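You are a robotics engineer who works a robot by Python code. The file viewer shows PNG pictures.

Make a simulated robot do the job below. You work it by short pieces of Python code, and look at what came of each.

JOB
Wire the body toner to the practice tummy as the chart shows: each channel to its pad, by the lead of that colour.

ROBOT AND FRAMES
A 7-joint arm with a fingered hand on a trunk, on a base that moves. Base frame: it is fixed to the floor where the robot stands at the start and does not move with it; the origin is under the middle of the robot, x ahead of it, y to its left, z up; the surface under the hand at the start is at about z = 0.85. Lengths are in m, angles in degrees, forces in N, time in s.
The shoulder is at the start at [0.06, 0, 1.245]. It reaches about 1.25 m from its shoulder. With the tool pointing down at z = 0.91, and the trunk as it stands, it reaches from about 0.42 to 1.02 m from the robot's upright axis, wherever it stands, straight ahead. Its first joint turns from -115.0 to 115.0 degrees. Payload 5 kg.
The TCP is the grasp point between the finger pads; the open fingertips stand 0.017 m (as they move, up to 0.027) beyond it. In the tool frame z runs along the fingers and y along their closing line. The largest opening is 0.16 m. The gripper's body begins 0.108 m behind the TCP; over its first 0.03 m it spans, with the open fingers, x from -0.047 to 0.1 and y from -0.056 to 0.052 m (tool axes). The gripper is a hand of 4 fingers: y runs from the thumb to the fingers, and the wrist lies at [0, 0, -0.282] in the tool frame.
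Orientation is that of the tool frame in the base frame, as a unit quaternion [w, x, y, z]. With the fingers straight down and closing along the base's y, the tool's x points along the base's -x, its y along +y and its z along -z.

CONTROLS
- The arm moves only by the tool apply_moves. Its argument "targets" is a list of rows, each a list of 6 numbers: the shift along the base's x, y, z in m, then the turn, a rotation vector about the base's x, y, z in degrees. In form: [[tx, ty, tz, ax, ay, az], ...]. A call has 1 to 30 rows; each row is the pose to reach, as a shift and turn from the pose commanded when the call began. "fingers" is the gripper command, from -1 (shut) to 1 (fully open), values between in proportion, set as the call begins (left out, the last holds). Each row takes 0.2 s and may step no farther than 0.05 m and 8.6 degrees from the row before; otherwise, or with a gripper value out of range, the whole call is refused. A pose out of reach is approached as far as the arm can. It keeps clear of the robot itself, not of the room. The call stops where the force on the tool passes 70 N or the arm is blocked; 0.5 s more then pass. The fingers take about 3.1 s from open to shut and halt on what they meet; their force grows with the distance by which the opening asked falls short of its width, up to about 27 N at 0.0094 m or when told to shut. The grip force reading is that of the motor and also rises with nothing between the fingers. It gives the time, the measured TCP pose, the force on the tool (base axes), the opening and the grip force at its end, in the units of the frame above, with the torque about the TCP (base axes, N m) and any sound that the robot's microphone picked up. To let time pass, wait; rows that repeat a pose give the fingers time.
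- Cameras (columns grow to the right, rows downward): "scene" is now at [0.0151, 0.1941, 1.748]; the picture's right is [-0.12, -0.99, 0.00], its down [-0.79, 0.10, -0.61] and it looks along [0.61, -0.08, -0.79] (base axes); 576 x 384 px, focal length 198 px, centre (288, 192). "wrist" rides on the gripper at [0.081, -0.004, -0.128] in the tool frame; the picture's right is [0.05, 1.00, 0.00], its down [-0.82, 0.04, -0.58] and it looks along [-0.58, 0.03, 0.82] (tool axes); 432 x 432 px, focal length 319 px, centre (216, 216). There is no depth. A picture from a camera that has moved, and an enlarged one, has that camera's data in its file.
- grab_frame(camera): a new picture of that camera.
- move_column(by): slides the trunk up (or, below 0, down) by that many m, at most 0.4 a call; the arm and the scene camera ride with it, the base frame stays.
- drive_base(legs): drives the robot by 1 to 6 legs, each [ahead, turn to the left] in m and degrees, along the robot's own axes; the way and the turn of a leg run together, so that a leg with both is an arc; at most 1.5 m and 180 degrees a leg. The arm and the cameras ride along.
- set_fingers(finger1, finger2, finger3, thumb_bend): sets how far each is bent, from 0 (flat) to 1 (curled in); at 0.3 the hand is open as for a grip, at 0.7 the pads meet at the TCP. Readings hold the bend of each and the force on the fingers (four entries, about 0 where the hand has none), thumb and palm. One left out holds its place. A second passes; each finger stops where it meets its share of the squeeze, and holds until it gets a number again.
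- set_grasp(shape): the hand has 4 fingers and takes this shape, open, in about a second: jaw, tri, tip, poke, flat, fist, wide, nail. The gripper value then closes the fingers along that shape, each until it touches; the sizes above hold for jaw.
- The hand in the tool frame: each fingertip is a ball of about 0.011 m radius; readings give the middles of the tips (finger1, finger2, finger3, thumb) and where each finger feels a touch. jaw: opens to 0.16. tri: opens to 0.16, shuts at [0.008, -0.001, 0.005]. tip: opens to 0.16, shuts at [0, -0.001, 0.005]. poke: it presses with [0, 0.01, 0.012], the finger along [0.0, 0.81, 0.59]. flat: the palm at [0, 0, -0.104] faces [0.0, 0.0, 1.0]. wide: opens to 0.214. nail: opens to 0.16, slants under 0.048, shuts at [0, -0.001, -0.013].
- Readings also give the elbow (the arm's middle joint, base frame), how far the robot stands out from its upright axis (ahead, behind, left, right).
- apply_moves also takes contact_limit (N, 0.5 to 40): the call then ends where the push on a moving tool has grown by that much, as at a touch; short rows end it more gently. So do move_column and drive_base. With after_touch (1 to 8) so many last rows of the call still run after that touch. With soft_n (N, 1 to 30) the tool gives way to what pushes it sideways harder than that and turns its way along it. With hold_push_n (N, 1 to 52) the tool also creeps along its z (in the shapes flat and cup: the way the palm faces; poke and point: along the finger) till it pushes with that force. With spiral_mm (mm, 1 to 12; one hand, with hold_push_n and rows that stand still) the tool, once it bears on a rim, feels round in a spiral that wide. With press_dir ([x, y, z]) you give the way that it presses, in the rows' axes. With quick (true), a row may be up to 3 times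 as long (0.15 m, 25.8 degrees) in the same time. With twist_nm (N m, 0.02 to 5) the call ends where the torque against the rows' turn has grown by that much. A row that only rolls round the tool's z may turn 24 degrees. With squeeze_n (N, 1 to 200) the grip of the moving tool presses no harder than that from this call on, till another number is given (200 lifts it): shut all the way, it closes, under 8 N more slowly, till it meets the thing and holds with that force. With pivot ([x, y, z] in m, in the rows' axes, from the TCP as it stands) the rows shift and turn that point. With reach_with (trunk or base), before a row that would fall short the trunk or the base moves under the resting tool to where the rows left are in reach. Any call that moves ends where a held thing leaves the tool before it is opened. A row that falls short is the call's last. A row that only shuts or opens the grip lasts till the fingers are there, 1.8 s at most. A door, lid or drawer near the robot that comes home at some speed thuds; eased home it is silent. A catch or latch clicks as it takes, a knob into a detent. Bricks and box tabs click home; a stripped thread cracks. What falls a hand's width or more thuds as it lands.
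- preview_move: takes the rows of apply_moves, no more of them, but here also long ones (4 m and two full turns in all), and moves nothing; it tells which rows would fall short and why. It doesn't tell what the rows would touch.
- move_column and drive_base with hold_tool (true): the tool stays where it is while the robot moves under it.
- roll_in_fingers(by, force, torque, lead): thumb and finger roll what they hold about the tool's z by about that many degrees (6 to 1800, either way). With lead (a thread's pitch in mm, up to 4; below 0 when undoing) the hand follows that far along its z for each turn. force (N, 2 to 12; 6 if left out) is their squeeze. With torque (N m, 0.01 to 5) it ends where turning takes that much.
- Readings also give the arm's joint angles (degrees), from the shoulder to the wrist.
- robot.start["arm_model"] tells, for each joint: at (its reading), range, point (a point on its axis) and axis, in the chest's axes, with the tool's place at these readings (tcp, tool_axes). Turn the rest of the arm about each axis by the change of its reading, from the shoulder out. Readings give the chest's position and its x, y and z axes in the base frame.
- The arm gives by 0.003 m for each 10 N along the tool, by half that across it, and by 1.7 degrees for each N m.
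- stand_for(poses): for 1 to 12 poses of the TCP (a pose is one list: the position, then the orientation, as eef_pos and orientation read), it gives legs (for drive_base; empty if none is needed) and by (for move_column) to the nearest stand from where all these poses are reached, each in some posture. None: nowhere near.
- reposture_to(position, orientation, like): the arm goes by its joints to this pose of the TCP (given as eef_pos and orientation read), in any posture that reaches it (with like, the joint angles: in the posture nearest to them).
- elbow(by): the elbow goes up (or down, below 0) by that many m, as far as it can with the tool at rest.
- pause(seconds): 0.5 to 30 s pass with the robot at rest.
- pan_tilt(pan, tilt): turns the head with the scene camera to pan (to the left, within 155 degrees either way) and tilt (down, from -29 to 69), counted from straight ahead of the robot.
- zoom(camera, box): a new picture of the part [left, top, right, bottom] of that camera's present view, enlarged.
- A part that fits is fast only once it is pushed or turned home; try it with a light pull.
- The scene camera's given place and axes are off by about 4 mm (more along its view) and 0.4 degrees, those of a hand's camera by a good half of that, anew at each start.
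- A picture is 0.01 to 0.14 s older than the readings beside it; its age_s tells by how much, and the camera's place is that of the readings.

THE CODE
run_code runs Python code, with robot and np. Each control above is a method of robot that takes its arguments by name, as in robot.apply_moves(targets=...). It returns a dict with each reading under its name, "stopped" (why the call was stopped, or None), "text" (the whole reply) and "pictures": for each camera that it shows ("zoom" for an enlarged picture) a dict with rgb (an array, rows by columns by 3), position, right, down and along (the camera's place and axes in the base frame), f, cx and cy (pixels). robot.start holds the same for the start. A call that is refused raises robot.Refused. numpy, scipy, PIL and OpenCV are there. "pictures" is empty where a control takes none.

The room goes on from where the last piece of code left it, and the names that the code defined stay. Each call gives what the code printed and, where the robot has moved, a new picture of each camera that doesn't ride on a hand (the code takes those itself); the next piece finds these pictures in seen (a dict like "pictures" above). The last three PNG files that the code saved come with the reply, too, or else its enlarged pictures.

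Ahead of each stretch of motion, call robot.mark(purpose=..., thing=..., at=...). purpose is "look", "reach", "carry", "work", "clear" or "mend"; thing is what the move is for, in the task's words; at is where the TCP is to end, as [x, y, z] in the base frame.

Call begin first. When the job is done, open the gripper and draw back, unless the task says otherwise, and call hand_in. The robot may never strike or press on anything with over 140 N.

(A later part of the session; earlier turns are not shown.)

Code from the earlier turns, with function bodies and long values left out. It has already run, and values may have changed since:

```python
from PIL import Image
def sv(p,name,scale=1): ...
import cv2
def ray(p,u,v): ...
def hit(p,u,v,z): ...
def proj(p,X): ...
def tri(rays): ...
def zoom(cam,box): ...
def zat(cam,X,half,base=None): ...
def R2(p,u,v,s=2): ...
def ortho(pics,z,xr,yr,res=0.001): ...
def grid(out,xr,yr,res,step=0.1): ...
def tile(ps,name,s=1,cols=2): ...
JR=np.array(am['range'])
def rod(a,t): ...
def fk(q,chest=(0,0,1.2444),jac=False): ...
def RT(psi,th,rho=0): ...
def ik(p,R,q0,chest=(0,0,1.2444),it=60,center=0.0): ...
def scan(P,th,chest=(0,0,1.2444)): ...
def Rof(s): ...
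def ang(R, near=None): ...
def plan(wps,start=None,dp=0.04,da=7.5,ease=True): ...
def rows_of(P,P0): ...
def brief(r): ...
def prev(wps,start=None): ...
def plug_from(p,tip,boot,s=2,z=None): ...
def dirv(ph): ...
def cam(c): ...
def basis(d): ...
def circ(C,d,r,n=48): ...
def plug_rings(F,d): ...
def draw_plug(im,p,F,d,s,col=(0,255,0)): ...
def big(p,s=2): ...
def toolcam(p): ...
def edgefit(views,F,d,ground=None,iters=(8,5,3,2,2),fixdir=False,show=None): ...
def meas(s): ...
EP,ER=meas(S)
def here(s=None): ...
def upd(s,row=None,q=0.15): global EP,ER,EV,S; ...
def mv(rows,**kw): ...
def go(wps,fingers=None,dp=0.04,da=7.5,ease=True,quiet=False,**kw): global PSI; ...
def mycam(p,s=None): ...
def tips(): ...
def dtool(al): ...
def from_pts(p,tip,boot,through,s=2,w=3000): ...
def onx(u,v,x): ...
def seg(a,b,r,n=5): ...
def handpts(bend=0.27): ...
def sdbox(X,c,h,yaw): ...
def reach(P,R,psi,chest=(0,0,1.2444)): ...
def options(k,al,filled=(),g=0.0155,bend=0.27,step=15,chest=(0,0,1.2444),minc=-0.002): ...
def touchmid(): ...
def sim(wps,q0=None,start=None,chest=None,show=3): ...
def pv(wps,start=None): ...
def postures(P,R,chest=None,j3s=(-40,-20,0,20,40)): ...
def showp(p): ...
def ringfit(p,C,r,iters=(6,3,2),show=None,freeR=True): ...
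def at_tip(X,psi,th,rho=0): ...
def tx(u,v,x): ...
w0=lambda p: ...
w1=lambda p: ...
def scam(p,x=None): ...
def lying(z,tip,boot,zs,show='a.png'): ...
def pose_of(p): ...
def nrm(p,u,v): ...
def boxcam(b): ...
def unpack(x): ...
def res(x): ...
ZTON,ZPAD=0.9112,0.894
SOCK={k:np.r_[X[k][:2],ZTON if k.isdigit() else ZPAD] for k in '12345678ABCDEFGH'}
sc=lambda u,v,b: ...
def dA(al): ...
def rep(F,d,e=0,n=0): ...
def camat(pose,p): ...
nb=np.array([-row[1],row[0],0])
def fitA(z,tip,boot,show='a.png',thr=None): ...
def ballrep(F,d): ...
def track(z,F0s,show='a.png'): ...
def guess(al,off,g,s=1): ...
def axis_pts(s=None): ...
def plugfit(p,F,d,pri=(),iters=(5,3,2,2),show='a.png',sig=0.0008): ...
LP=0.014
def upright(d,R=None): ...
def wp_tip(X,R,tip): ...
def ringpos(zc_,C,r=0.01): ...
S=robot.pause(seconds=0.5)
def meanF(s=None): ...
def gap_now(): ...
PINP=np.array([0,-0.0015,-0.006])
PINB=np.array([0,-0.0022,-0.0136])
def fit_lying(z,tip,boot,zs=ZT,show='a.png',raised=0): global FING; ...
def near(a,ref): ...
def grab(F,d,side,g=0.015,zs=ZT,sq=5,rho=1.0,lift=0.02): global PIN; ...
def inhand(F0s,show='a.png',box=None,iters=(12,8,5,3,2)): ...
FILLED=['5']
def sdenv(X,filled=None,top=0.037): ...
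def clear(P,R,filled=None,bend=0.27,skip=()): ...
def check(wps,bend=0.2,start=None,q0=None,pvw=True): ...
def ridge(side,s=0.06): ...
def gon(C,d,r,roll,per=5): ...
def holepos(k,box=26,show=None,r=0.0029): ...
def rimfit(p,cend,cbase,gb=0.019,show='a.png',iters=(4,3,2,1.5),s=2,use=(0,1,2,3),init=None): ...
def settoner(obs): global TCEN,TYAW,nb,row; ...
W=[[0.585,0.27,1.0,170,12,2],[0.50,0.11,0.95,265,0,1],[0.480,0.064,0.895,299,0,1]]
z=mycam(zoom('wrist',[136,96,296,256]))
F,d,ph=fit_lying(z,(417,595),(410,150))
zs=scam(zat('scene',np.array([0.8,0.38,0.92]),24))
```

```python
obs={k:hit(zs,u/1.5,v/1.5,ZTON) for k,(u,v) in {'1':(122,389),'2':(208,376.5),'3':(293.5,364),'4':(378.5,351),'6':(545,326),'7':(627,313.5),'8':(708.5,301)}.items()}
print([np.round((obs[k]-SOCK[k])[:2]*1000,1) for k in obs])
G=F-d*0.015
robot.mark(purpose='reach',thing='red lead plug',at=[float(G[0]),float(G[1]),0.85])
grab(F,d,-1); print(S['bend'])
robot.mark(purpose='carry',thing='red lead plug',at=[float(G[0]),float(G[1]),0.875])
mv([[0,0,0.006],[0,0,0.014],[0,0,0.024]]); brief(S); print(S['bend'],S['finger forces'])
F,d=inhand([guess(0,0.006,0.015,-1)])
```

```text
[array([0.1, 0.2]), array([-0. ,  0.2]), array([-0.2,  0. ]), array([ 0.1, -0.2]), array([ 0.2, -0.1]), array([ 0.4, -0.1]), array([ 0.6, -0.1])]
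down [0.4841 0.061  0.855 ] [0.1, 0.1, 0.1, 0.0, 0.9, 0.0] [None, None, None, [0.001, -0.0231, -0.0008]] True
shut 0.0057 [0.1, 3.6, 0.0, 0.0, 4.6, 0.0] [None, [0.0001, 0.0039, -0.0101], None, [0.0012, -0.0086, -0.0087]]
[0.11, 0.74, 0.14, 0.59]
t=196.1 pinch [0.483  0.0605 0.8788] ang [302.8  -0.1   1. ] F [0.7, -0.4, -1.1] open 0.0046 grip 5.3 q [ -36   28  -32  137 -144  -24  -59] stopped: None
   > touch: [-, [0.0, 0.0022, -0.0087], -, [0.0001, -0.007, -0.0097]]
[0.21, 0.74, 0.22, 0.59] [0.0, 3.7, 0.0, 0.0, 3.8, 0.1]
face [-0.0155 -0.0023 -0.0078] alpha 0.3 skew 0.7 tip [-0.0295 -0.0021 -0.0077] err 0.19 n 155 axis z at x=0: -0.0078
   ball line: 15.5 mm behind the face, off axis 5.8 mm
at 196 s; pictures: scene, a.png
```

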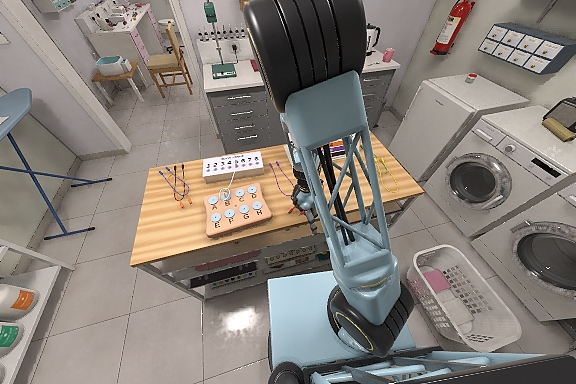

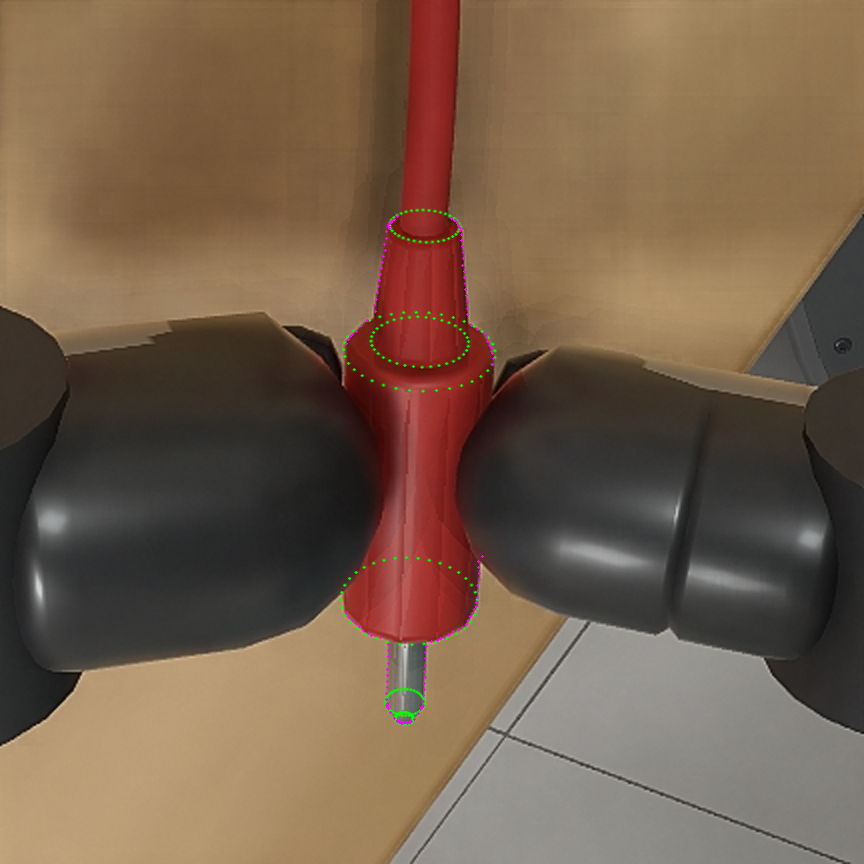

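```python
PIN=PINB
E,b,o3=ridge(-1,0.05); print(E,b,o3,here())
W=[[0.53,0.06,0.94,285,-4,4],[0.67,0.10,0.985,240,-22,18],[0.80,0.185,0.975,196,-48,40],list(E+b*0.034)+o3]
print(check(W,bend=0.27)); q=sim(W)
```

```text
[0.8466 0.2324 0.9112] [ 0.0594 -0.7046  0.7071] [np.float64(184.81553211064485), -55, 45] [  0.4837   0.061    0.8864 302.7681  -0.1      0.9979]
clear min (0.0257, 'palm/chart') at row 21 of 21 end (0.0257, 'palm/chart') | q end [-28  48 -24 115 -31 -56 -11] max dq 12.0 ik err 0.0000 elbow [0.42 0.17 1.44]
[  0.849   0.208   0.935 184.816 -55.     45.   ] 21 rows: every row is in reach
True
1 [  0.5    0.06   0.91 295.66  -1.47   2.05] [ -40   27  -37  134 -146  -31  -51] 0.0000 elbow [0.28 0.15 1.57]
4 [  0.56   0.06   0.95 275.19  -7.03   6.33] [ -39   30  -43  123 -143  -48  -34] 0.0000 elbow [0.29 0.15 1.56]
7 [  0.62   0.08   0.98 256.36 -14.41  12.01] [ -34   35  -43  113 -134  -61  -21] 0.0000 elbow [0.33 0.15 1.53]
10 [  0.67   0.1    0.98 238.91 -22.53  18.43] [ -28   38  -40  109 -121  -66  -10] 0.0000 elbow [0.37 0.13 1.51]
13 [  0.72   0.13   0.98 223.01 -31.19  25.83] [ -25   39  -37  109 -105  -66   -3] 0.0000 elbow [0.38 0.12 1.51]
16 [  0.76   0.16   0.98 208.43 -40.21  33.67] [-23  40 -32 113 -84 -61  -1] 0.0000 elbow [0.39 0.12 1.5 ]
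19 [  0.81   0.19   0.97 194.21 -49.1   40.83] [-25  42 -27 117 -55 -56  -6] 0.0000 elbow [0.4  0.13 1.49]
21 [  0.85   0.21   0.94 184.82 -55.    45.  ] [-28  48 -24 115 -31 -56 -11] 0.0000 elbow [0.42 0.17 1.44]
at 196 s; pictures: scene
```

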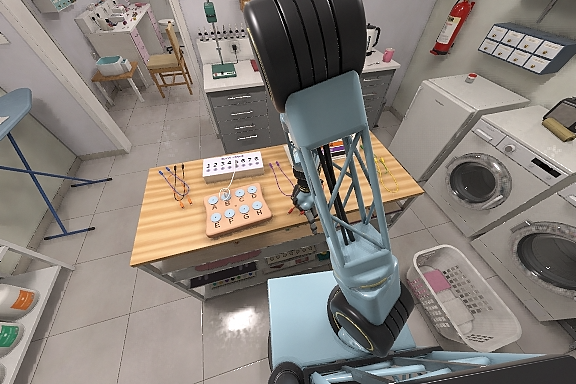

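```python
E,b,o3=ridge(-1,0.025)
W=[[0.53,0.06,0.94,285,-4,4],[0.66,0.10,0.985,240,-22,18],[0.78,0.185,0.975,196,-48,40],list(E+b*0.034)+o3]
if check(W,bend=0.27):
    robot.mark(purpose='carry',thing='red lead plug',at=[float(v) for v in E+b*0.034])
    go(W)
    print(S['bend'],S['finger forces'])
    F,d=inhand([(F,d)])
    p=mycam(cam('wrist')); im=big(p)
    for t in np.linspace(-0.05,0.06,12):
        u=proj(p,E+nb*t)*2; cv2.circle(im,(int(u[0]),int(u[1])),2,(0,255,0),-1)
    Image.fromarray(im).save('w0.png')
```

```text
clear min (0.0373, 'th/chart') at row 19 of 21 end (0.0388, 'th/toner') | q end [-29  47 -24 118 -30 -58 -13] max dq 12.0 ik err 0.0000 elbow [0.41 0.17 1.45]
[  0.824   0.206   0.935 184.816 -55.     45.   ] 21 rows: every row is in reach
t=201.1 pinch [0.8236 0.2059 0.935 ] ang [184.7 -54.8  45.2] F [0.6, 0.1, -1.0] open 0.0046 grip 5.1 q [-28  47 -24 118 -30 -58 -13] stopped: None
   > touch: [-, [0.0002, 0.0021, -0.0087], -, [-0.0003, -0.0068, -0.0098]]
[0.22, 0.74, 0.22, 0.59] [0.0, 3.5, 0.1, 0.1, 3.8, 0.0]
face [-0.0161 -0.0021 -0.0072] alpha -2.9 skew 1.4 tip [-0.0301 -0.0017 -0.0079] err 0.40 n 160 axis z at x=0: -0.0063
   ball line: 15.7 mm behind the face, off axis 7.2 mm
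at 202 s; pictures: scene, a.png, w0.png
```

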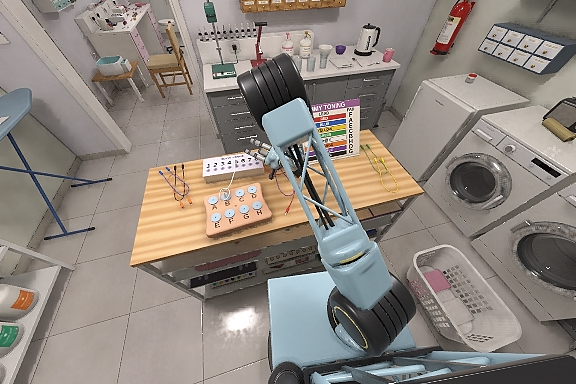

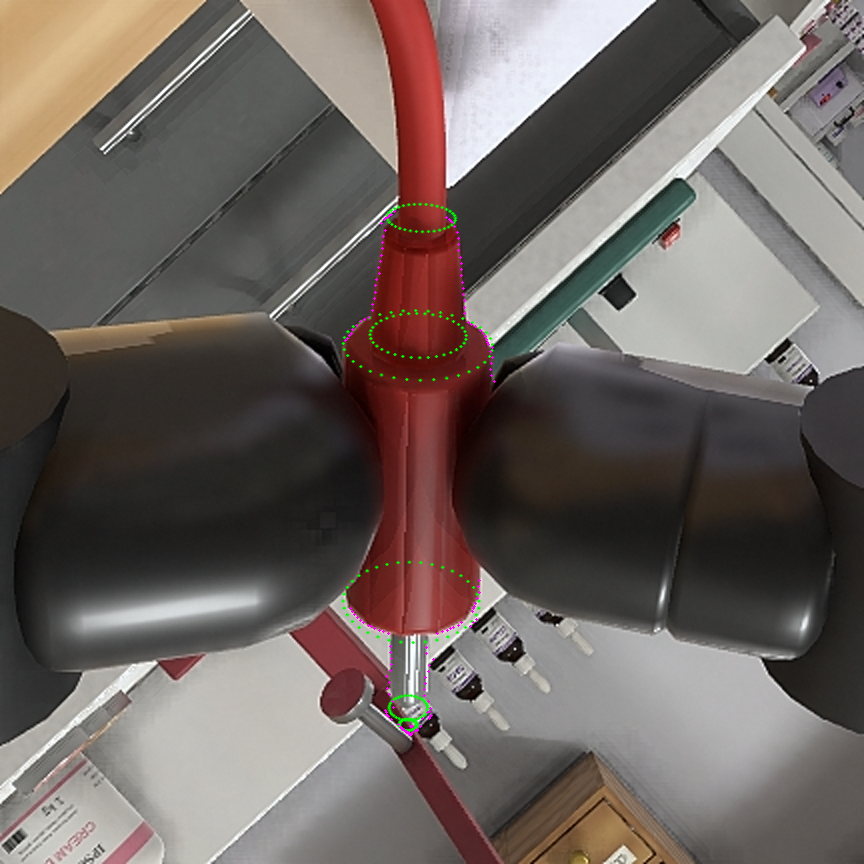

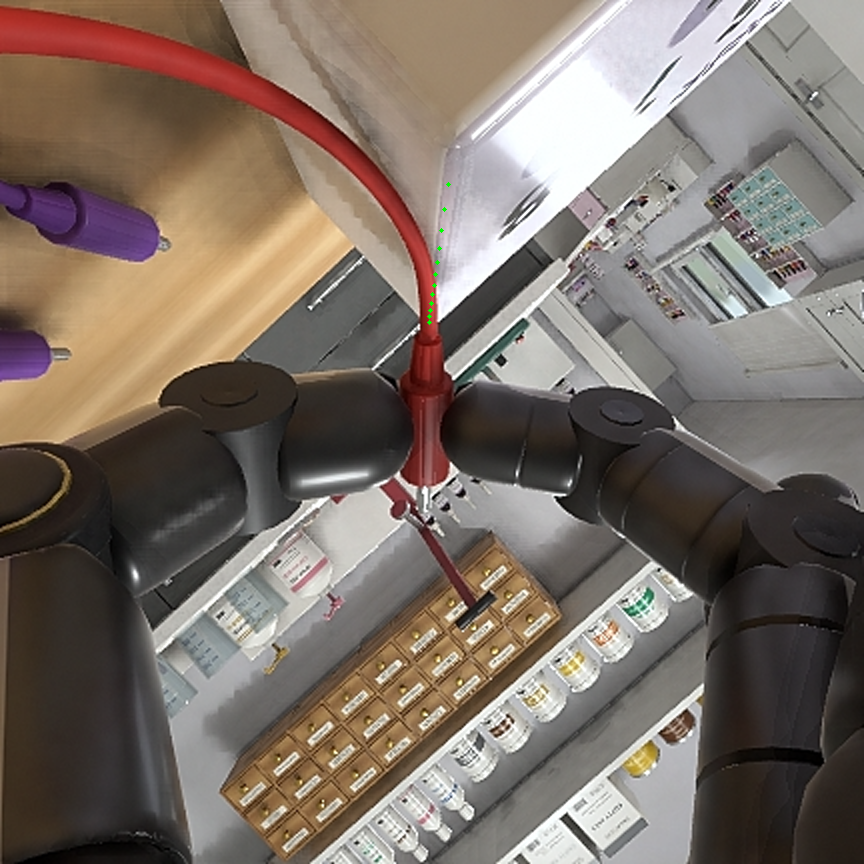

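```python
def press(E,b,dist=0.032,lat=0.0):
    y=ER[:,1];D=(here()[:3]-E)@b;tot=D-(0.034-dist)
    ts=np.r_[np.linspace(0,tot-0.014,4)[1:],np.linspace(tot-0.014,tot,7)[1:],tot,tot]
    mv([list(-b*t+y*lat*min(1,t/0.01)) for t in ts]);upd(S)
    print('force along b %.1f'%(meanF()@b),'ball line from E %.4f'%((here()[:3]-E)@b),S['opening'],S['finger forces'],S.get('touch'),S['stopped'])
robot.mark(purpose='work',thing='red lead plug',at=[float(v) for v in E+b*0.006])
press(E,b,0.031,lat=-0.0005)
zz=zoom('wrist',[176,166,256,246]); sv(zz,'w0.png',2)
```

```text
force along b 17.0 ball line from E 0.0098 0.0056 [0.0, 10.9, 0.1, 0.0, 11.3, 0.1] [None, [0.0063, 0.002, -0.0036], None, [0.004, -0.01, -0.0101]] None
at 204 s; pictures: scene, w0.png
```

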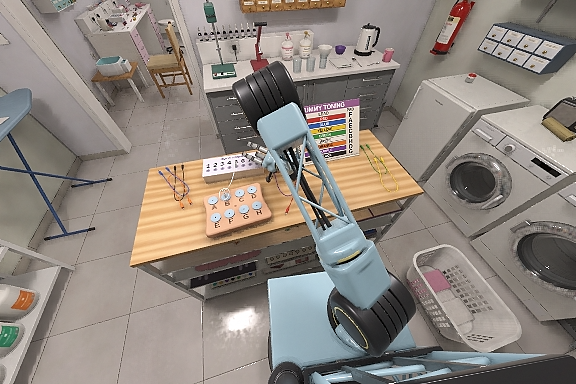

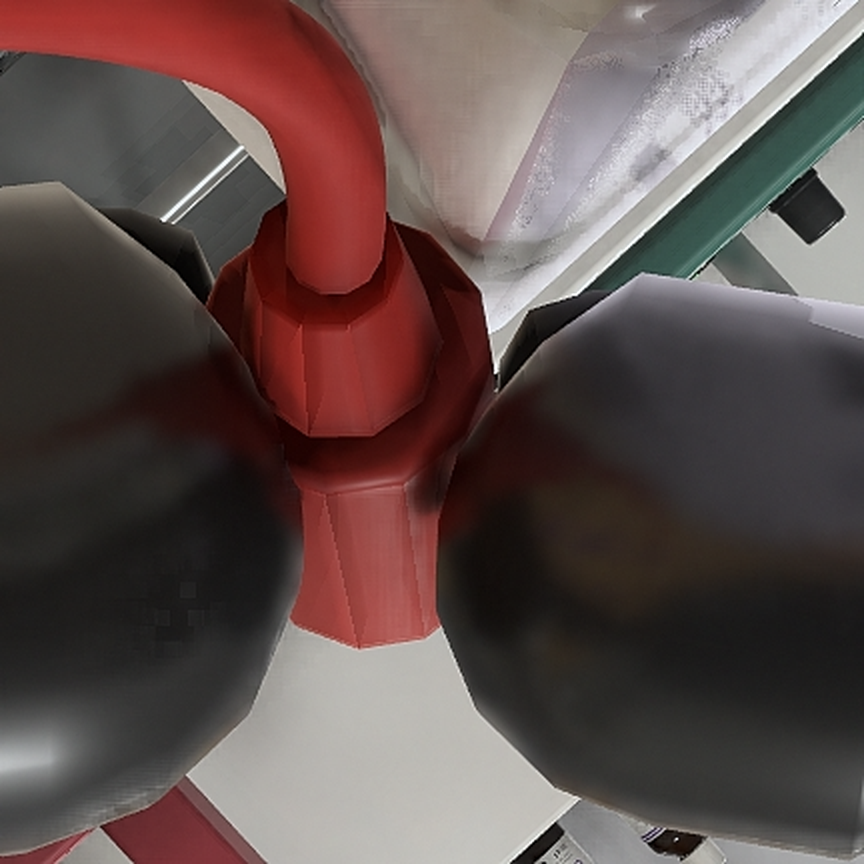

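```python
print('force in tool axes',ER.T@meanF(),'lateral offset %.4f'%((here()[:3]-E)@ER[:,1]),S['fingertips'],S['bend'],here())
F2,d2=rimfit(toolcam(zz),(338,268),(350,345),gb=0.016)
p=mycam(cam('wrist')); im=big(p)
for t in np.linspace(-0.05,0.06,12):
    u=proj(p,E+nb*t)*2; cv2.circle(im,(int(u[0]),int(u[1])),2,(0,255,0),-1)
Image.fromarray(im).save('w0.png')
zs=scam(zat('scene',np.array([0.8,0.30,0.92]),24)); im=big(zs)
for k in '12345678':
    u=proj(zs,SOCK[k])*2; cv2.drawMarker(im,(int(u[0]),int(u[1])),(0,255,0),0,10)
Image.fromarray(im).save('s0.png')
```

```text
force in tool axes [-14.7526  -3.8199  -8.5249] lateral offset -0.0034 [[0.0301, 0.0996, 0.0028], [-0.0004, 0.0103, -0.0132], [-0.0307, 0.1005, 0.002], [-0.0001, -0.0183, -0.0125]] [0.23, 0.75, 0.22, 0.58] [  0.824    0.2211   0.9157 184.8113 -54.9276  45.1564]
score 35 radii [0.0027 0.004  0.006  0.006 ]
face [-0.0085 -0.002   0.0017] alpha 41.3 skew 5.8 tip [-0.019  -0.0006  0.0109] err 0.00 n 0 axis z at x=0: -0.0057
   ball line: 16.2 mm behind the face, off axis 5.9 mm
   world dir [ 0.9713 -0.0129  0.2375]
at 204 s; pictures: a.png, w0.png, s0.png
```

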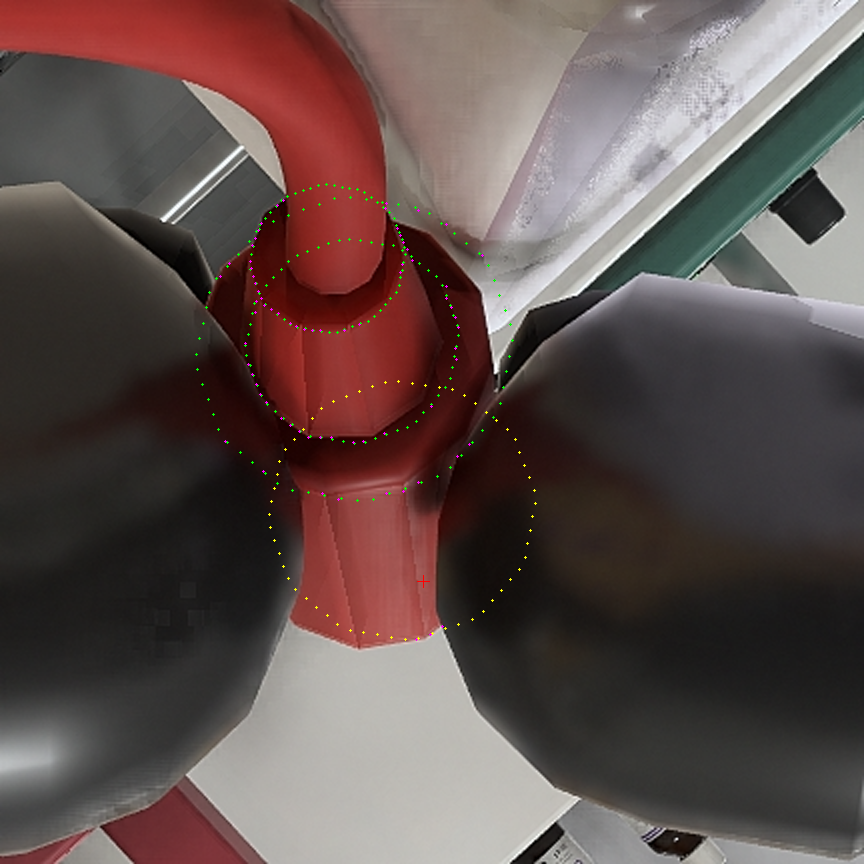

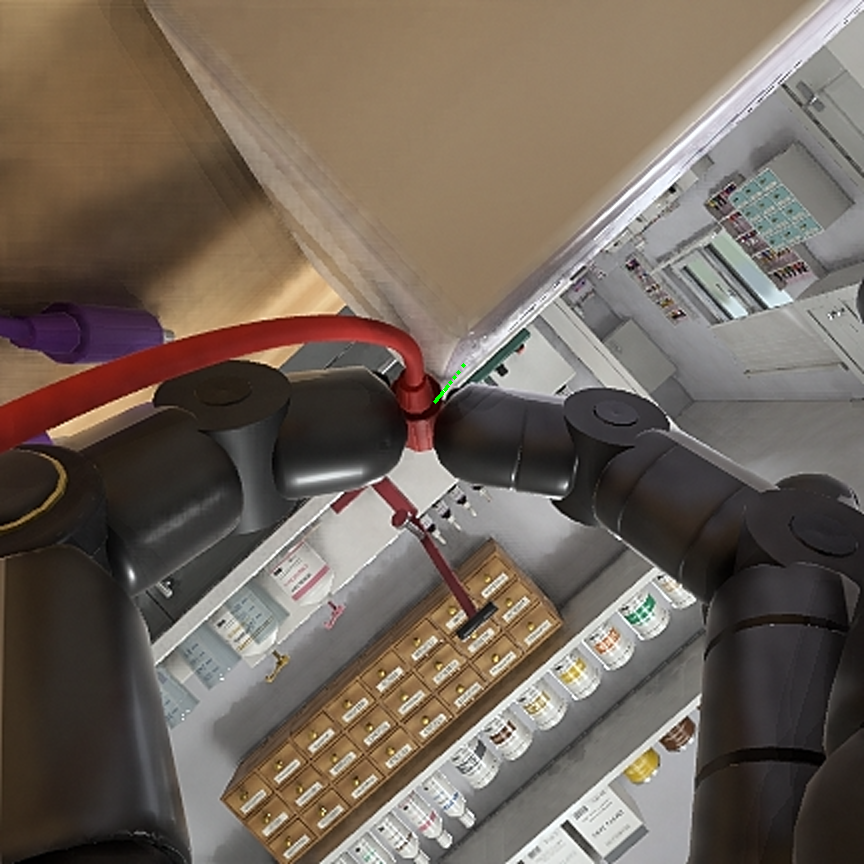

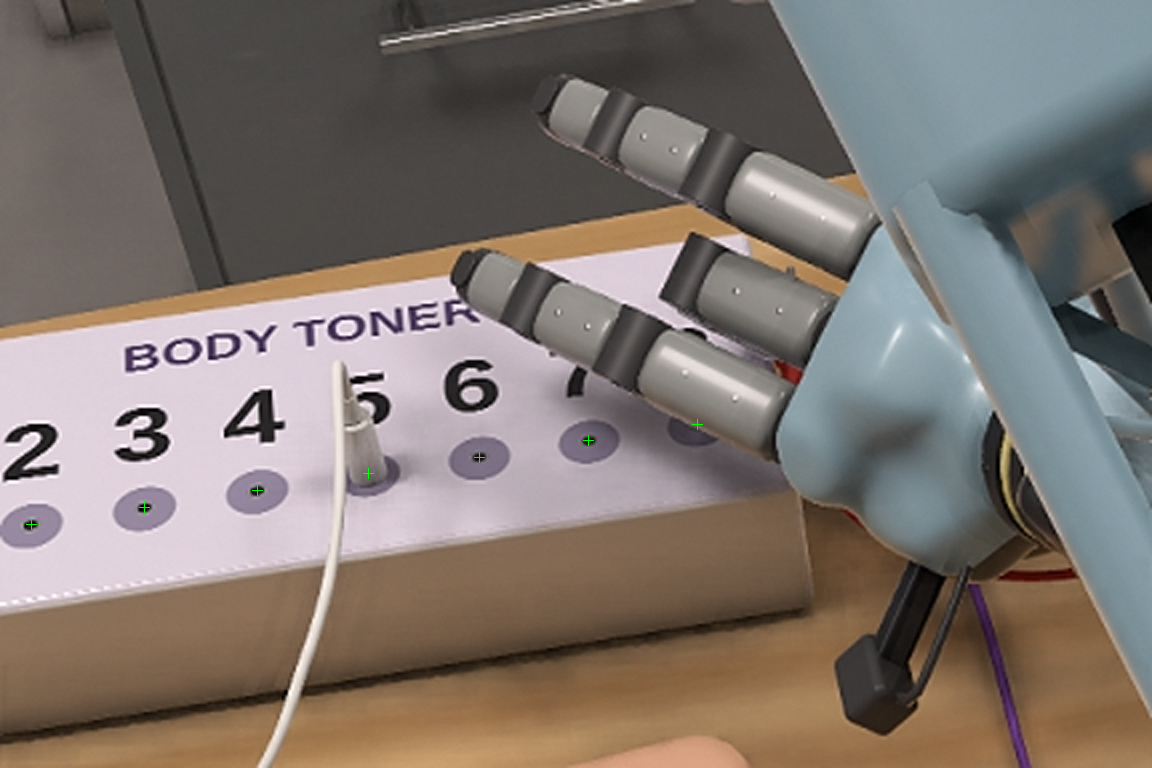

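```python
robot.mark(purpose='mend',thing='red lead plug',at=[float(v) for v in E+b*0.006])
y=ER[:,1]
mv([list(b*0.005+y*0.001),list(b*0.010+y*0.002),list(b*0.011+y*0.002),list(b*0.011+y*0.002)]);upd(S)
print('force in tool axes',ER.T@meanF(),'lateral offset %.4f'%((here()[:3]-E)@ER[:,1]),'from E %.4f'%((here()[:3]-E)@b),S['fingertips'],S.get('touch'))
zz=zoom('wrist',[176,166,256,246]); 
F2,d2=rimfit(toolcam(zz),None,None,gb=0.016,init=(F2,d2))
```

```text
force in tool axes [-3.3764 -5.5968 -2.4771] lateral offset -0.0001 from E 0.0144 [[0.0301, 0.0996, 0.0028], [0.0002, 0.01, -0.0114], [-0.0307, 0.1005, 0.002], [0.0009, -0.0178, -0.014]] [None, [-0.0003, 0.0025, -0.0032], None, [0.0029, -0.0091, -0.0069]]
score 25 radii [0.0027 0.0039 0.006  0.006 ]
face [-0.0083 -0.0012  0.002 ] alpha 42.2 skew 7.0 tip [-0.0186  0.0005  0.0114] err 0.00 n 0 axis z at x=0: -0.0054
   ball line: 16.4 mm behind the face, off axis 6.1 mm
   world dir [0.9711 0.0131 0.2383]
at 205 s; pictures: scene, a.png
```

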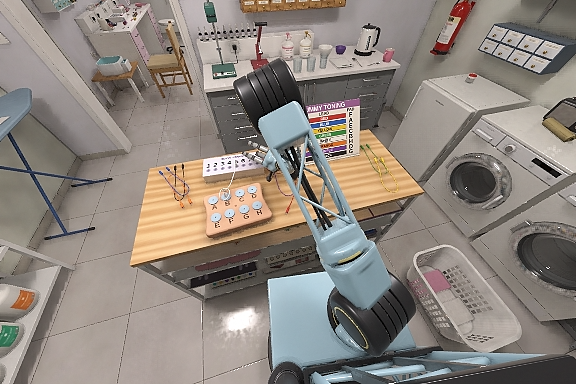

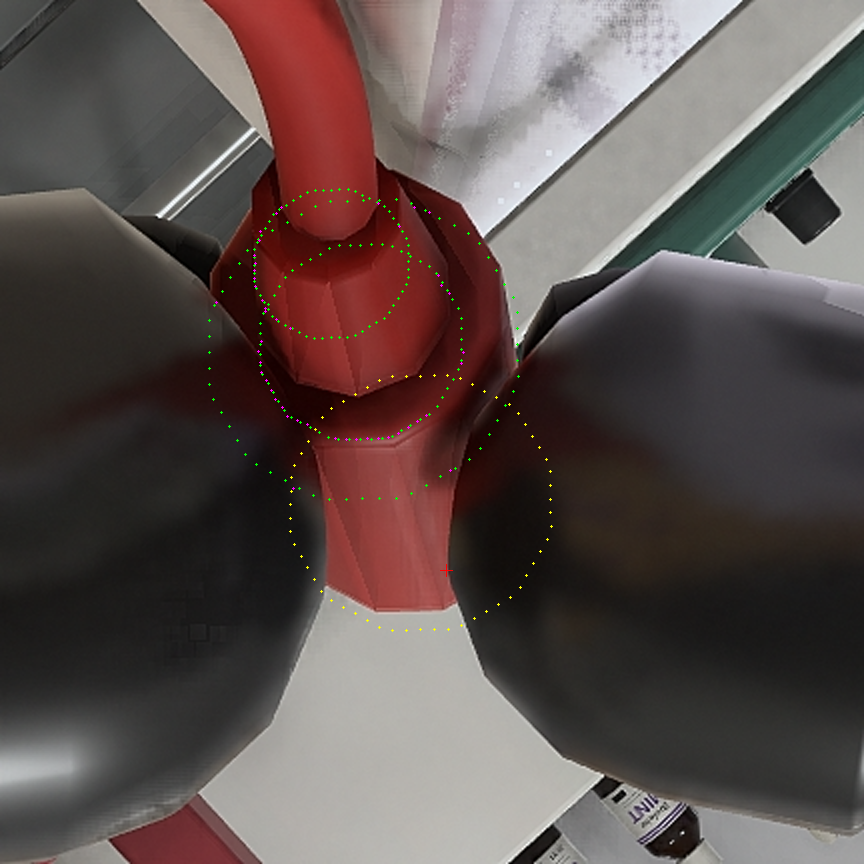

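```python
mv([list(b*0.002),list(b*0.0035),list(b*0.0035),list(b*0.0035)]);upd(S)
print('force in tool axes',ER.T@meanF(),'lateral offset %.4f'%((here()[:3]-E)@ER[:,1]),'from E %.4f'%((here()[:3]-E)@b),S['fingertips'],S.get('touch'),S['opening'])
zz=zoom('wrist',[166,146,266,246]); sv(zz,'w0.png',2)
```

```text
force in tool axes [-0.0648 -0.286   0.1577] lateral offset 0.0013 from E 0.0172 [[0.0296, 0.1082, -0.0023], [-0.0002, 0.0119, -0.0103], [-0.0298, 0.1075, -0.0034], [-0.0005, -0.0155, -0.014]] [None, [0.0006, 0.0042, -0.004], None, [0.0038, -0.0071, -0.0061]] 0.0043
at 206 s; pictures: scene, w0.png
```

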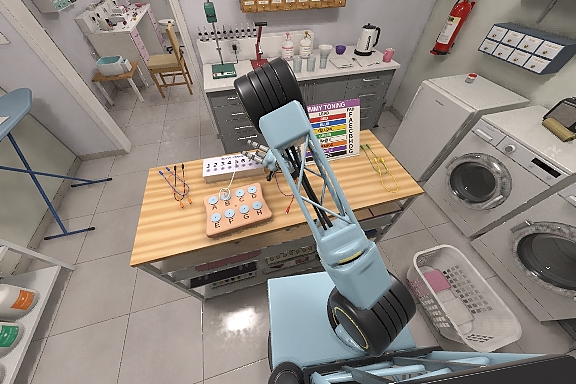

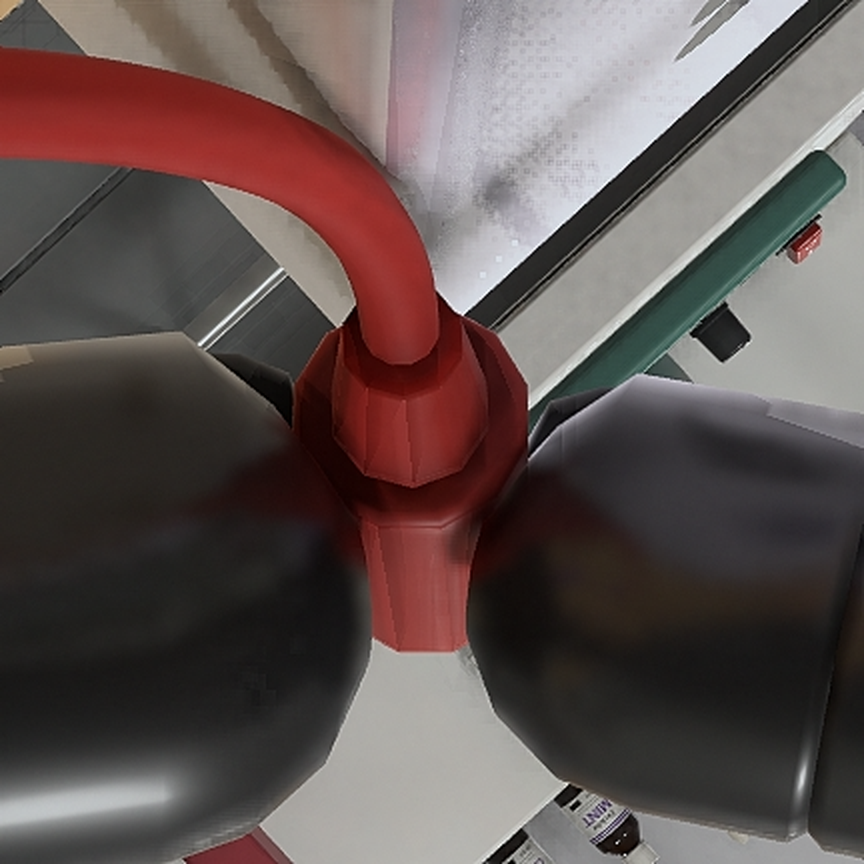

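```python
robot.mark(purpose='work',thing='red lead plug',at=[float(v) for v in E+b*0.006])
def rstat():
    print('force b %.1f y %.1f'%(meanF()@b,meanF()@ER[:,1]),'lateral %.4f'%((here()[:3]-E)@ER[:,1]),'from E %.4f'%((here()[:3]-E)@b),S.get('touch'),S['opening'],S['finger forces'])
mv([list(-b*t) for t in (0.002,0.004,0.006,0.008,0.010,0.012,0.012,0.012)]);upd(S);rstat()
zz=zoom('wrist',[176,166,256,246]); sv(zz,'w0.png',2)
```

```text
force b 13.8 y -0.5 lateral -0.0002 from E 0.0122 [None, [0.0025, 0.0043, -0.0098], None, [0.0018, -0.0069, -0.0115]] 0.0046 [0.0, 8.4, 0.0, 0.0, 9.5, 0.0]
at 208 s; pictures: scene, w0.png
```

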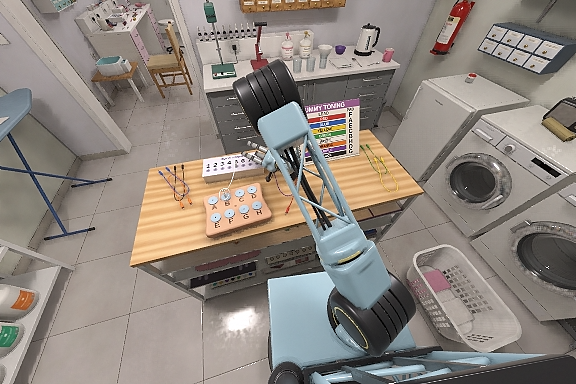

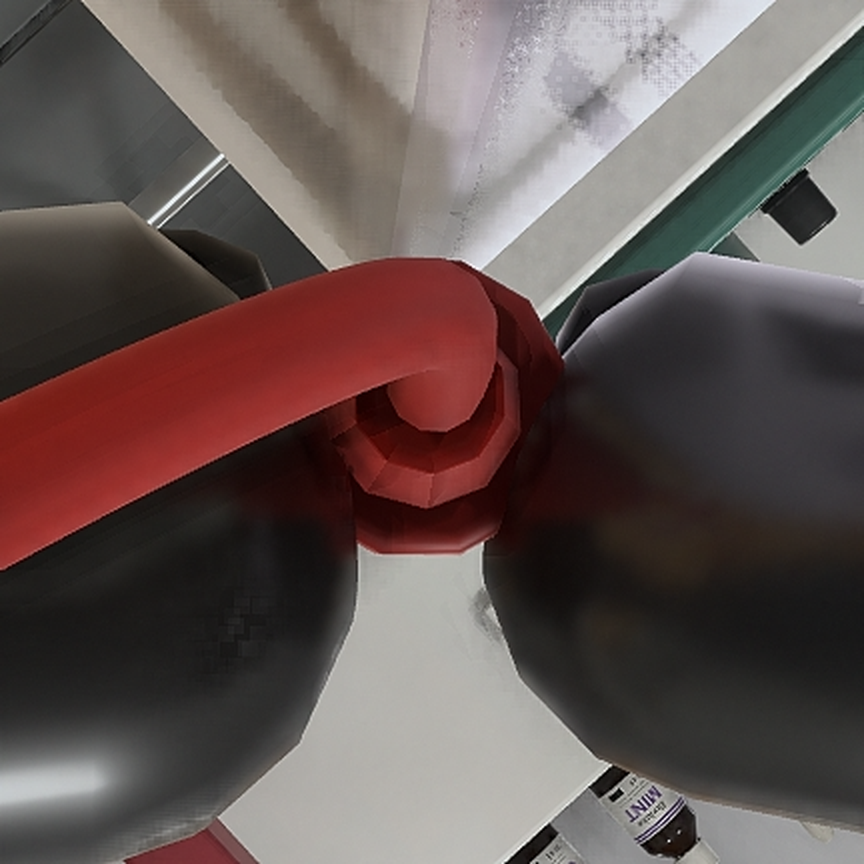

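```python
mv([[0,0,0]]*4,fingers=-1,squeeze_n=2.5);upd(S);rstat();print(S['bend'],S['finger_force'])
zz=zoom('wrist',[176,166,256,246]); sv(zz,'w0.png',2)
```

```text
force b 12.2 y -0.3 lateral 0.0013 from E 0.0101 [None, [0.003, 0.005, -0.0103], None, [0.003, -0.0076, -0.0125]] 0.0056 [0.1, 6.2, 0.1, 0.0, 7.5, 0.1]
[0.14, 0.73, 0.13, 0.59] 2.2
at 209 s; pictures: scene, w0.png
```

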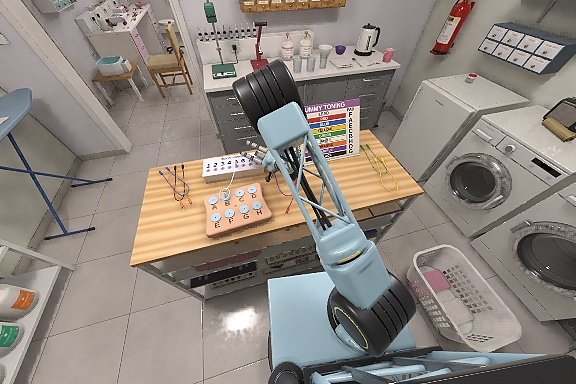

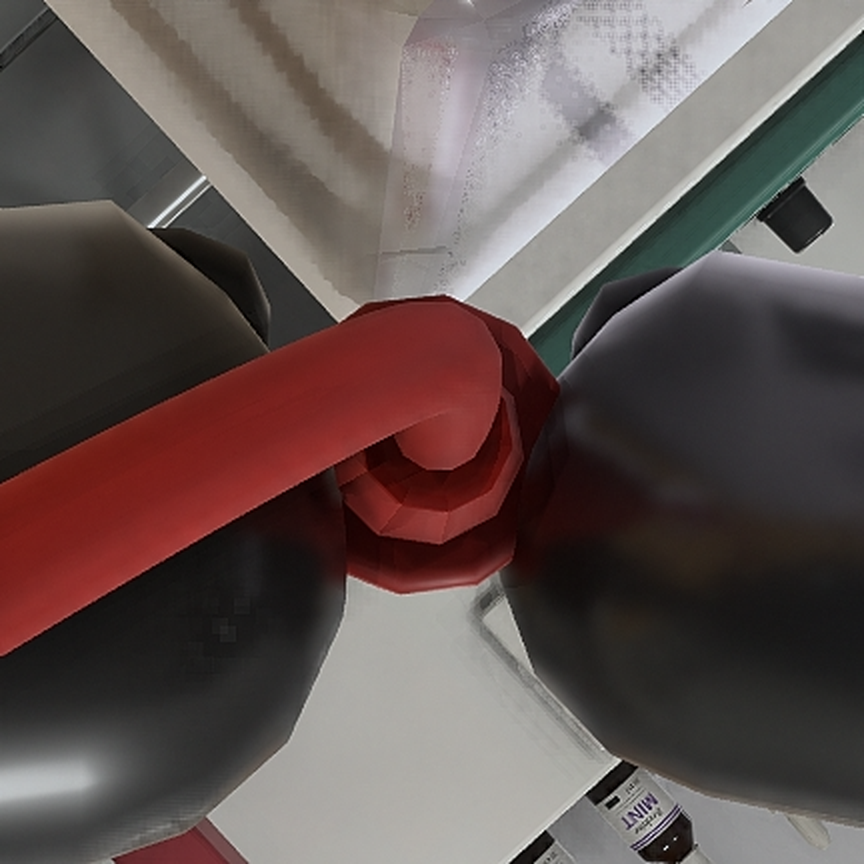

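```python
mv([list(-b*t) for t in (0.0015,0.003,0.003,0.003)]);upd(S);rstat();print(S['bend'],S['finger_force'])
if (here()[:3]-E)@b<0.0088:
    mv([list(b*t) for t in (0.001,0.003,0.006,0.010,0.016,0.024)],fingers=-1,squeeze_n=20);upd(S);rstat();print(S['bend'],S['finger_force'])
zz=zoom('wrist',[176,166,256,246]); sv(zz,'w0.png',2)
```

```text
force b 11.2 y 0.3 lateral 0.0012 from E 0.0077 [None, [0.0009, 0.005, -0.0108], None, [0.0047, -0.0067, -0.0069]] 0.0057 [0.0, 6.8, 0.0, 0.1, 9.5, 0.0]
[0.13, 0.73, 0.13, 0.59] 2.8
force b -0.2 y -0.2 lateral 0.0011 from E 0.0251 [None, [0.001, 0.0043, -0.011], None, [0.0026, -0.0068, -0.0121]] 0.0045 [0.0, 10.8, 0.1, 0.0, 10.7, 0.1]
[0.28, 0.74, 0.27, 0.59] 9.1
at 212 s; pictures: scene, w0.png
```

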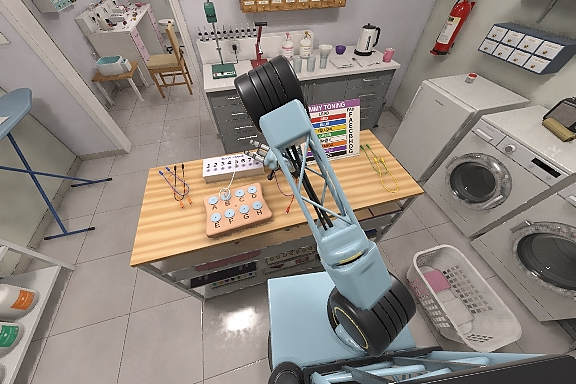

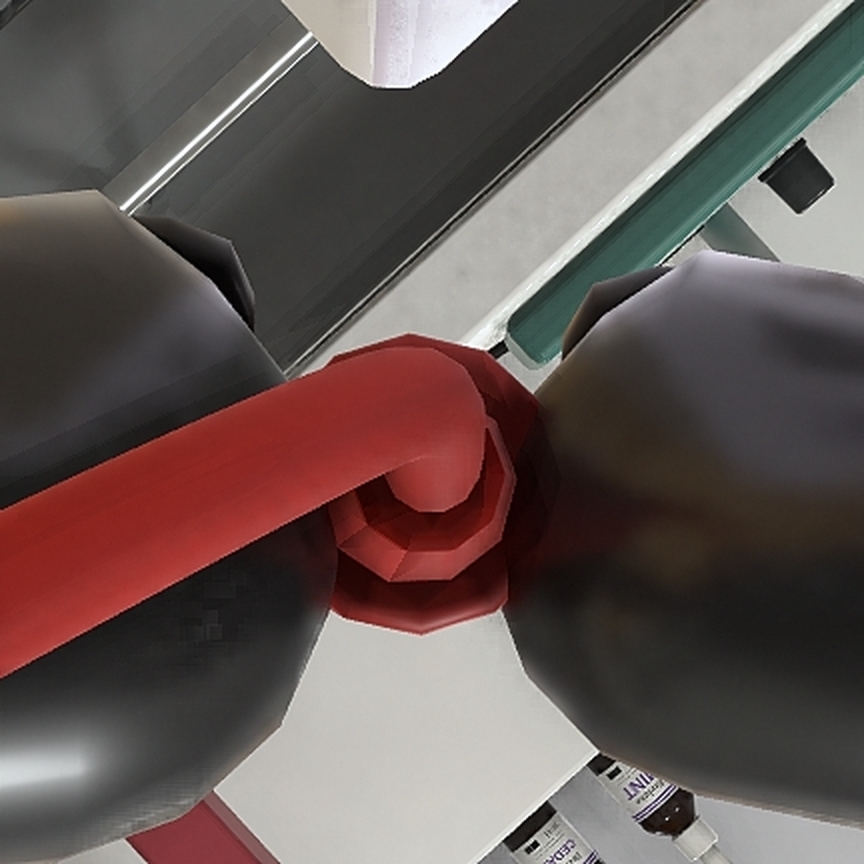

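```python
F,d=rimfit(toolcam(zz),(432,478),(422,487),gb=0.018)
def opts(k,F,d,psis=range(0,360,15),filled=None):
    al=np.degrees(np.arctan2(d[2],abs(d[0])));th=(90-al)*(1 if d[0]<0 else -1);out=[]
    fl=[x for x in (FILLED if filled is None else filled) if x!=k]
    for psi in psis:
        R=upright(d,RT(psi,th));P=SOCK[k]-R@F;c=[clear(P,R,fl,bd) for bd in (0.28,0.15,0.02)];m=min(c)
        if m[0]>-0.004: out.append('%d:%d(%s)'%(psi,m[0]*1000,m[1]))
    print(k,' '.join(out))
opts('F',F,d)
for k in '1ABE3': opts(k,F,d)
```

```text
score 40 radii [0.0027 0.0039 0.006  0.006 ]
face [-0.0109 -0.0022  0.0065] alpha 54.4 skew -0.7 tip [-0.0191 -0.0024  0.0179] err 0.00 n 0 axis z at x=0: -0.0088
   ball line: 22.7 mm behind the face, off axis 2.8 mm
   world dir [ 0.9975  0.0707 -0.0062]
F 270:4(f3/tummy) 285:12(f3/tummy) 300:14(f3/tummy) 315:8(f3/tummy)
1 135:0(f3/toner) 150:15(f3/toner) 165:21(th/toner) 180:21(th/toner) 195:21(th/toner) 210:21(th/toner) 225:21(th/toner) 240:21(th/toner) 255:21(th/toner) 270:21(th/toner) 285:21(th/toner) 300:21(th/toner) 315:20(f1/toner) 330:16(f1/toner) 345:2(f3/toner)
A 60:5(f3/tummy) 75:19(f3/tummy) 90:15(f3/toner) 105:9(f3/toner) 120:13(f3/toner) 135:19(th/plugB) 150:6(th/plugB) 195:2(th/plugB) 210:11(th/plugB) 225:21(th/plugB) 240:17(f3/tummy) 255:0(f3/tummy)
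B 60:5(f3/tummy) 75:18(f1/toner) 90:7(f3/toner) 105:1(f3/toner) 120:4(f3/toner) 135:16(f3/toner) 150:20(f1/tummy) 165:12(f3/tummy)
E 150:-3(f3/tummy) 165:10(f3/tummy) 180:22(f3/tummy) 195:25(th/tummy) 210:25(th/tummy) 225:24(f1/tummy) 240:17(f3/tummy) 255:1(f3/tummy) 270:5(f3/tummy) 285:12(f3/tummy) 300:14(f3/tummy) 315:8(f3/tummy)
3 240:11(f3/toner) 255:21(th/toner) 270:21(th/toner) 285:20(f3/tummy) 300:20(f3/tummy) 315:20(f1/toner) 330:16(f1/toner) 345:2(f3/toner)
at 212 s; pictures: a.png
```

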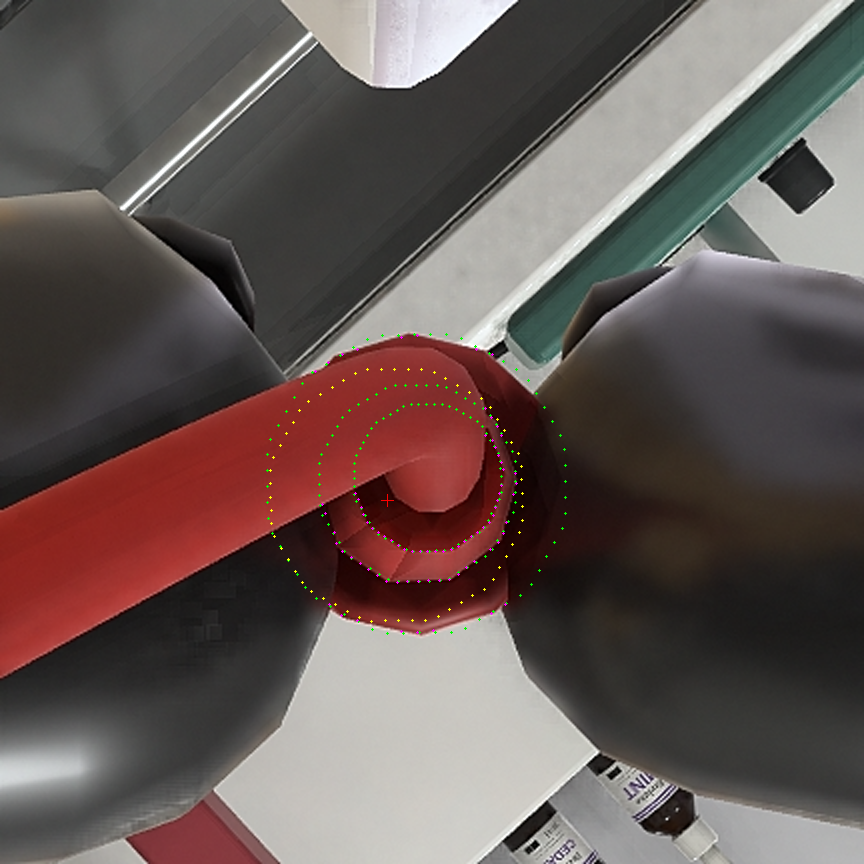

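```python
def hoverwp(k,F,d,psi,h=0.012,off=(0,0,0)):
    al=np.degrees(np.arctan2(d[2],abs(d[0])));th=(90-al)*(1 if d[0]<0 else -1)
    R=upright(d,RT(psi,th));return list(SOCK[k]+np.array(off)+[0,0,h]+R@(PIN-F-d*LP))+list(ang(R,psi))
w=hoverwp('F',F,d,293,0.014)
W=[[0.77,0.195,0.985,198,-40,36],[0.62,0.26,1.0,245,0,14],[0.525,0.375,0.975,285,30,2],w]
print(check(W,bend=0.28)); q=sim(W)
```

```text
clear min (0.0252, 'f3/tummy') at row 23 of 23 end (0.0252, 'f3/tummy') | q end [ -95   57  -59  103 -163  -57   10] max dq 13.0 ik err 0.0000 elbow [0.06 0.43 1.39]
[  0.508   0.395   0.945 293.     35.585   0.709] 23 rows: every row is in reach
True
1 [  0.81   0.21   0.95 188.12 -50.63  42.56] [-27  44 -25 118 -41 -55 -10] 0.0000 elbow [0.4  0.16 1.47]
4 [  0.77   0.2    0.99 199.19 -38.83  35.31] [-24  37 -27 115 -77 -52   3] 0.0000 elbow [0.37 0.12 1.52]
7 [  0.72   0.2    0.99 211.57 -27.41  28.59] [ -28   36  -30  110 -104  -55   13] 0.0000 elbow [0.35 0.13 1.53]
10 [  0.68   0.22   1.   224.97 -16.1   22.17] [ -34   36  -33  106 -124  -60   18] 0.0000 elbow [0.34 0.16 1.53]
13 [  0.64   0.25   1.   239.22  -4.61  16.19] [ -44   36  -36  103 -141  -63   20] 0.0000 elbow [0.31 0.2  1.52]
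16 [  0.6    0.28   1.   254.23   7.23  10.69] [ -55   37  -38  102 -155  -64   21] 0.0000 elbow [0.27 0.25 1.52]
19 [  0.56   0.33   0.99 270.19  19.23   5.61] [ -71   42  -45  101 -164  -63   20] 0.0000 elbow [0.2  0.33 1.49]
22 [  0.52   0.38   0.97 287.11  31.5    1.61] [ -90   53  -58  102 -163  -60   12] 0.0000 elbow [0.09 0.41 1.43]
23 [  0.51   0.39   0.94 293.    35.59   0.71] [ -95   57  -59  103 -163  -57   10] 0.0000 elbow [0.06 0.43 1.39]
at 212 s; pictures: scene
```

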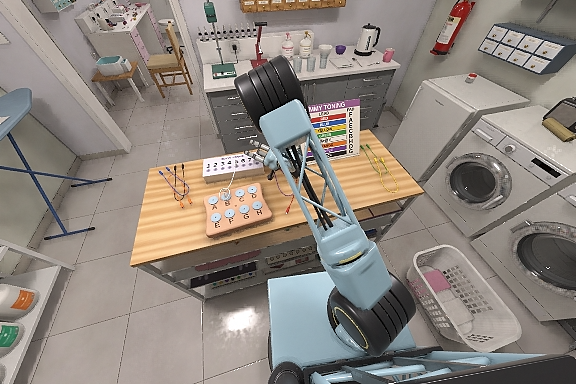

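```python
showp(w)
showp(hoverwp('F',F,d,280,0.014))
for psi in (165,195,240,275): showp(hoverwp('1',F,d,psi,0.014))
print(np.round(S['joint angles']))
```

```text
[  0.51   0.39   0.94 293.    35.59   0.71]
    [ -83   46  -40  103   -4   55 -151] ok
    [-83  46 -40 103 176 -55  29] LIMIT
    [ -69   41  -20  103  -21   58 -137] ok
    [-69  41 -20 103 159 -58  43] ok
    [ -54   39    0  103  -34   63 -127] ok
    [-54  39   0 103 146 -63  53] ok
    [ -39   41   20  103  -45   70 -118] ok
    [-39  41  20 103 135 -70  62] ok
    [ -25   46   40  103  -56   79 -110] ok
    [-25  46  40 103 124 -79  70] ok
[  0.51   0.39   0.94 280.    35.59   0.71]
    [ -80   49  -40   99    1   63 -146] ok
    [ -80   49  -40   99 -179  -63   34] LIMIT
    [ -67   43  -20   99  -14   65 -132] ok
    [-67  43 -20  99 166 -65  48] LIMIT
    [ -52   41    0   99  -27   69 -121] ok
    [-52  41   0  99 153 -69  59] ok
    [ -38   43   20   99  -38   74 -112] ok
    [-38  43  20  99 142 -74  68] ok
    [ -24   49   40   99  -50   83 -103] ok
    [-24  49  40  99 130 -83  77] ok
[  0.78   0.51   0.96 165.    35.59   0.71]
[  0.78   0.51   0.96 195.    35.59   0.71]
[  0.77   0.51   0.96 240.    35.59   0.71]
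[  0.77   0.51   0.96 275.    35.59   0.71]
[-29.  48. -24. 118. -29. -58. -13.]
at 212 s; pictures: none, as the robot has not moved
```

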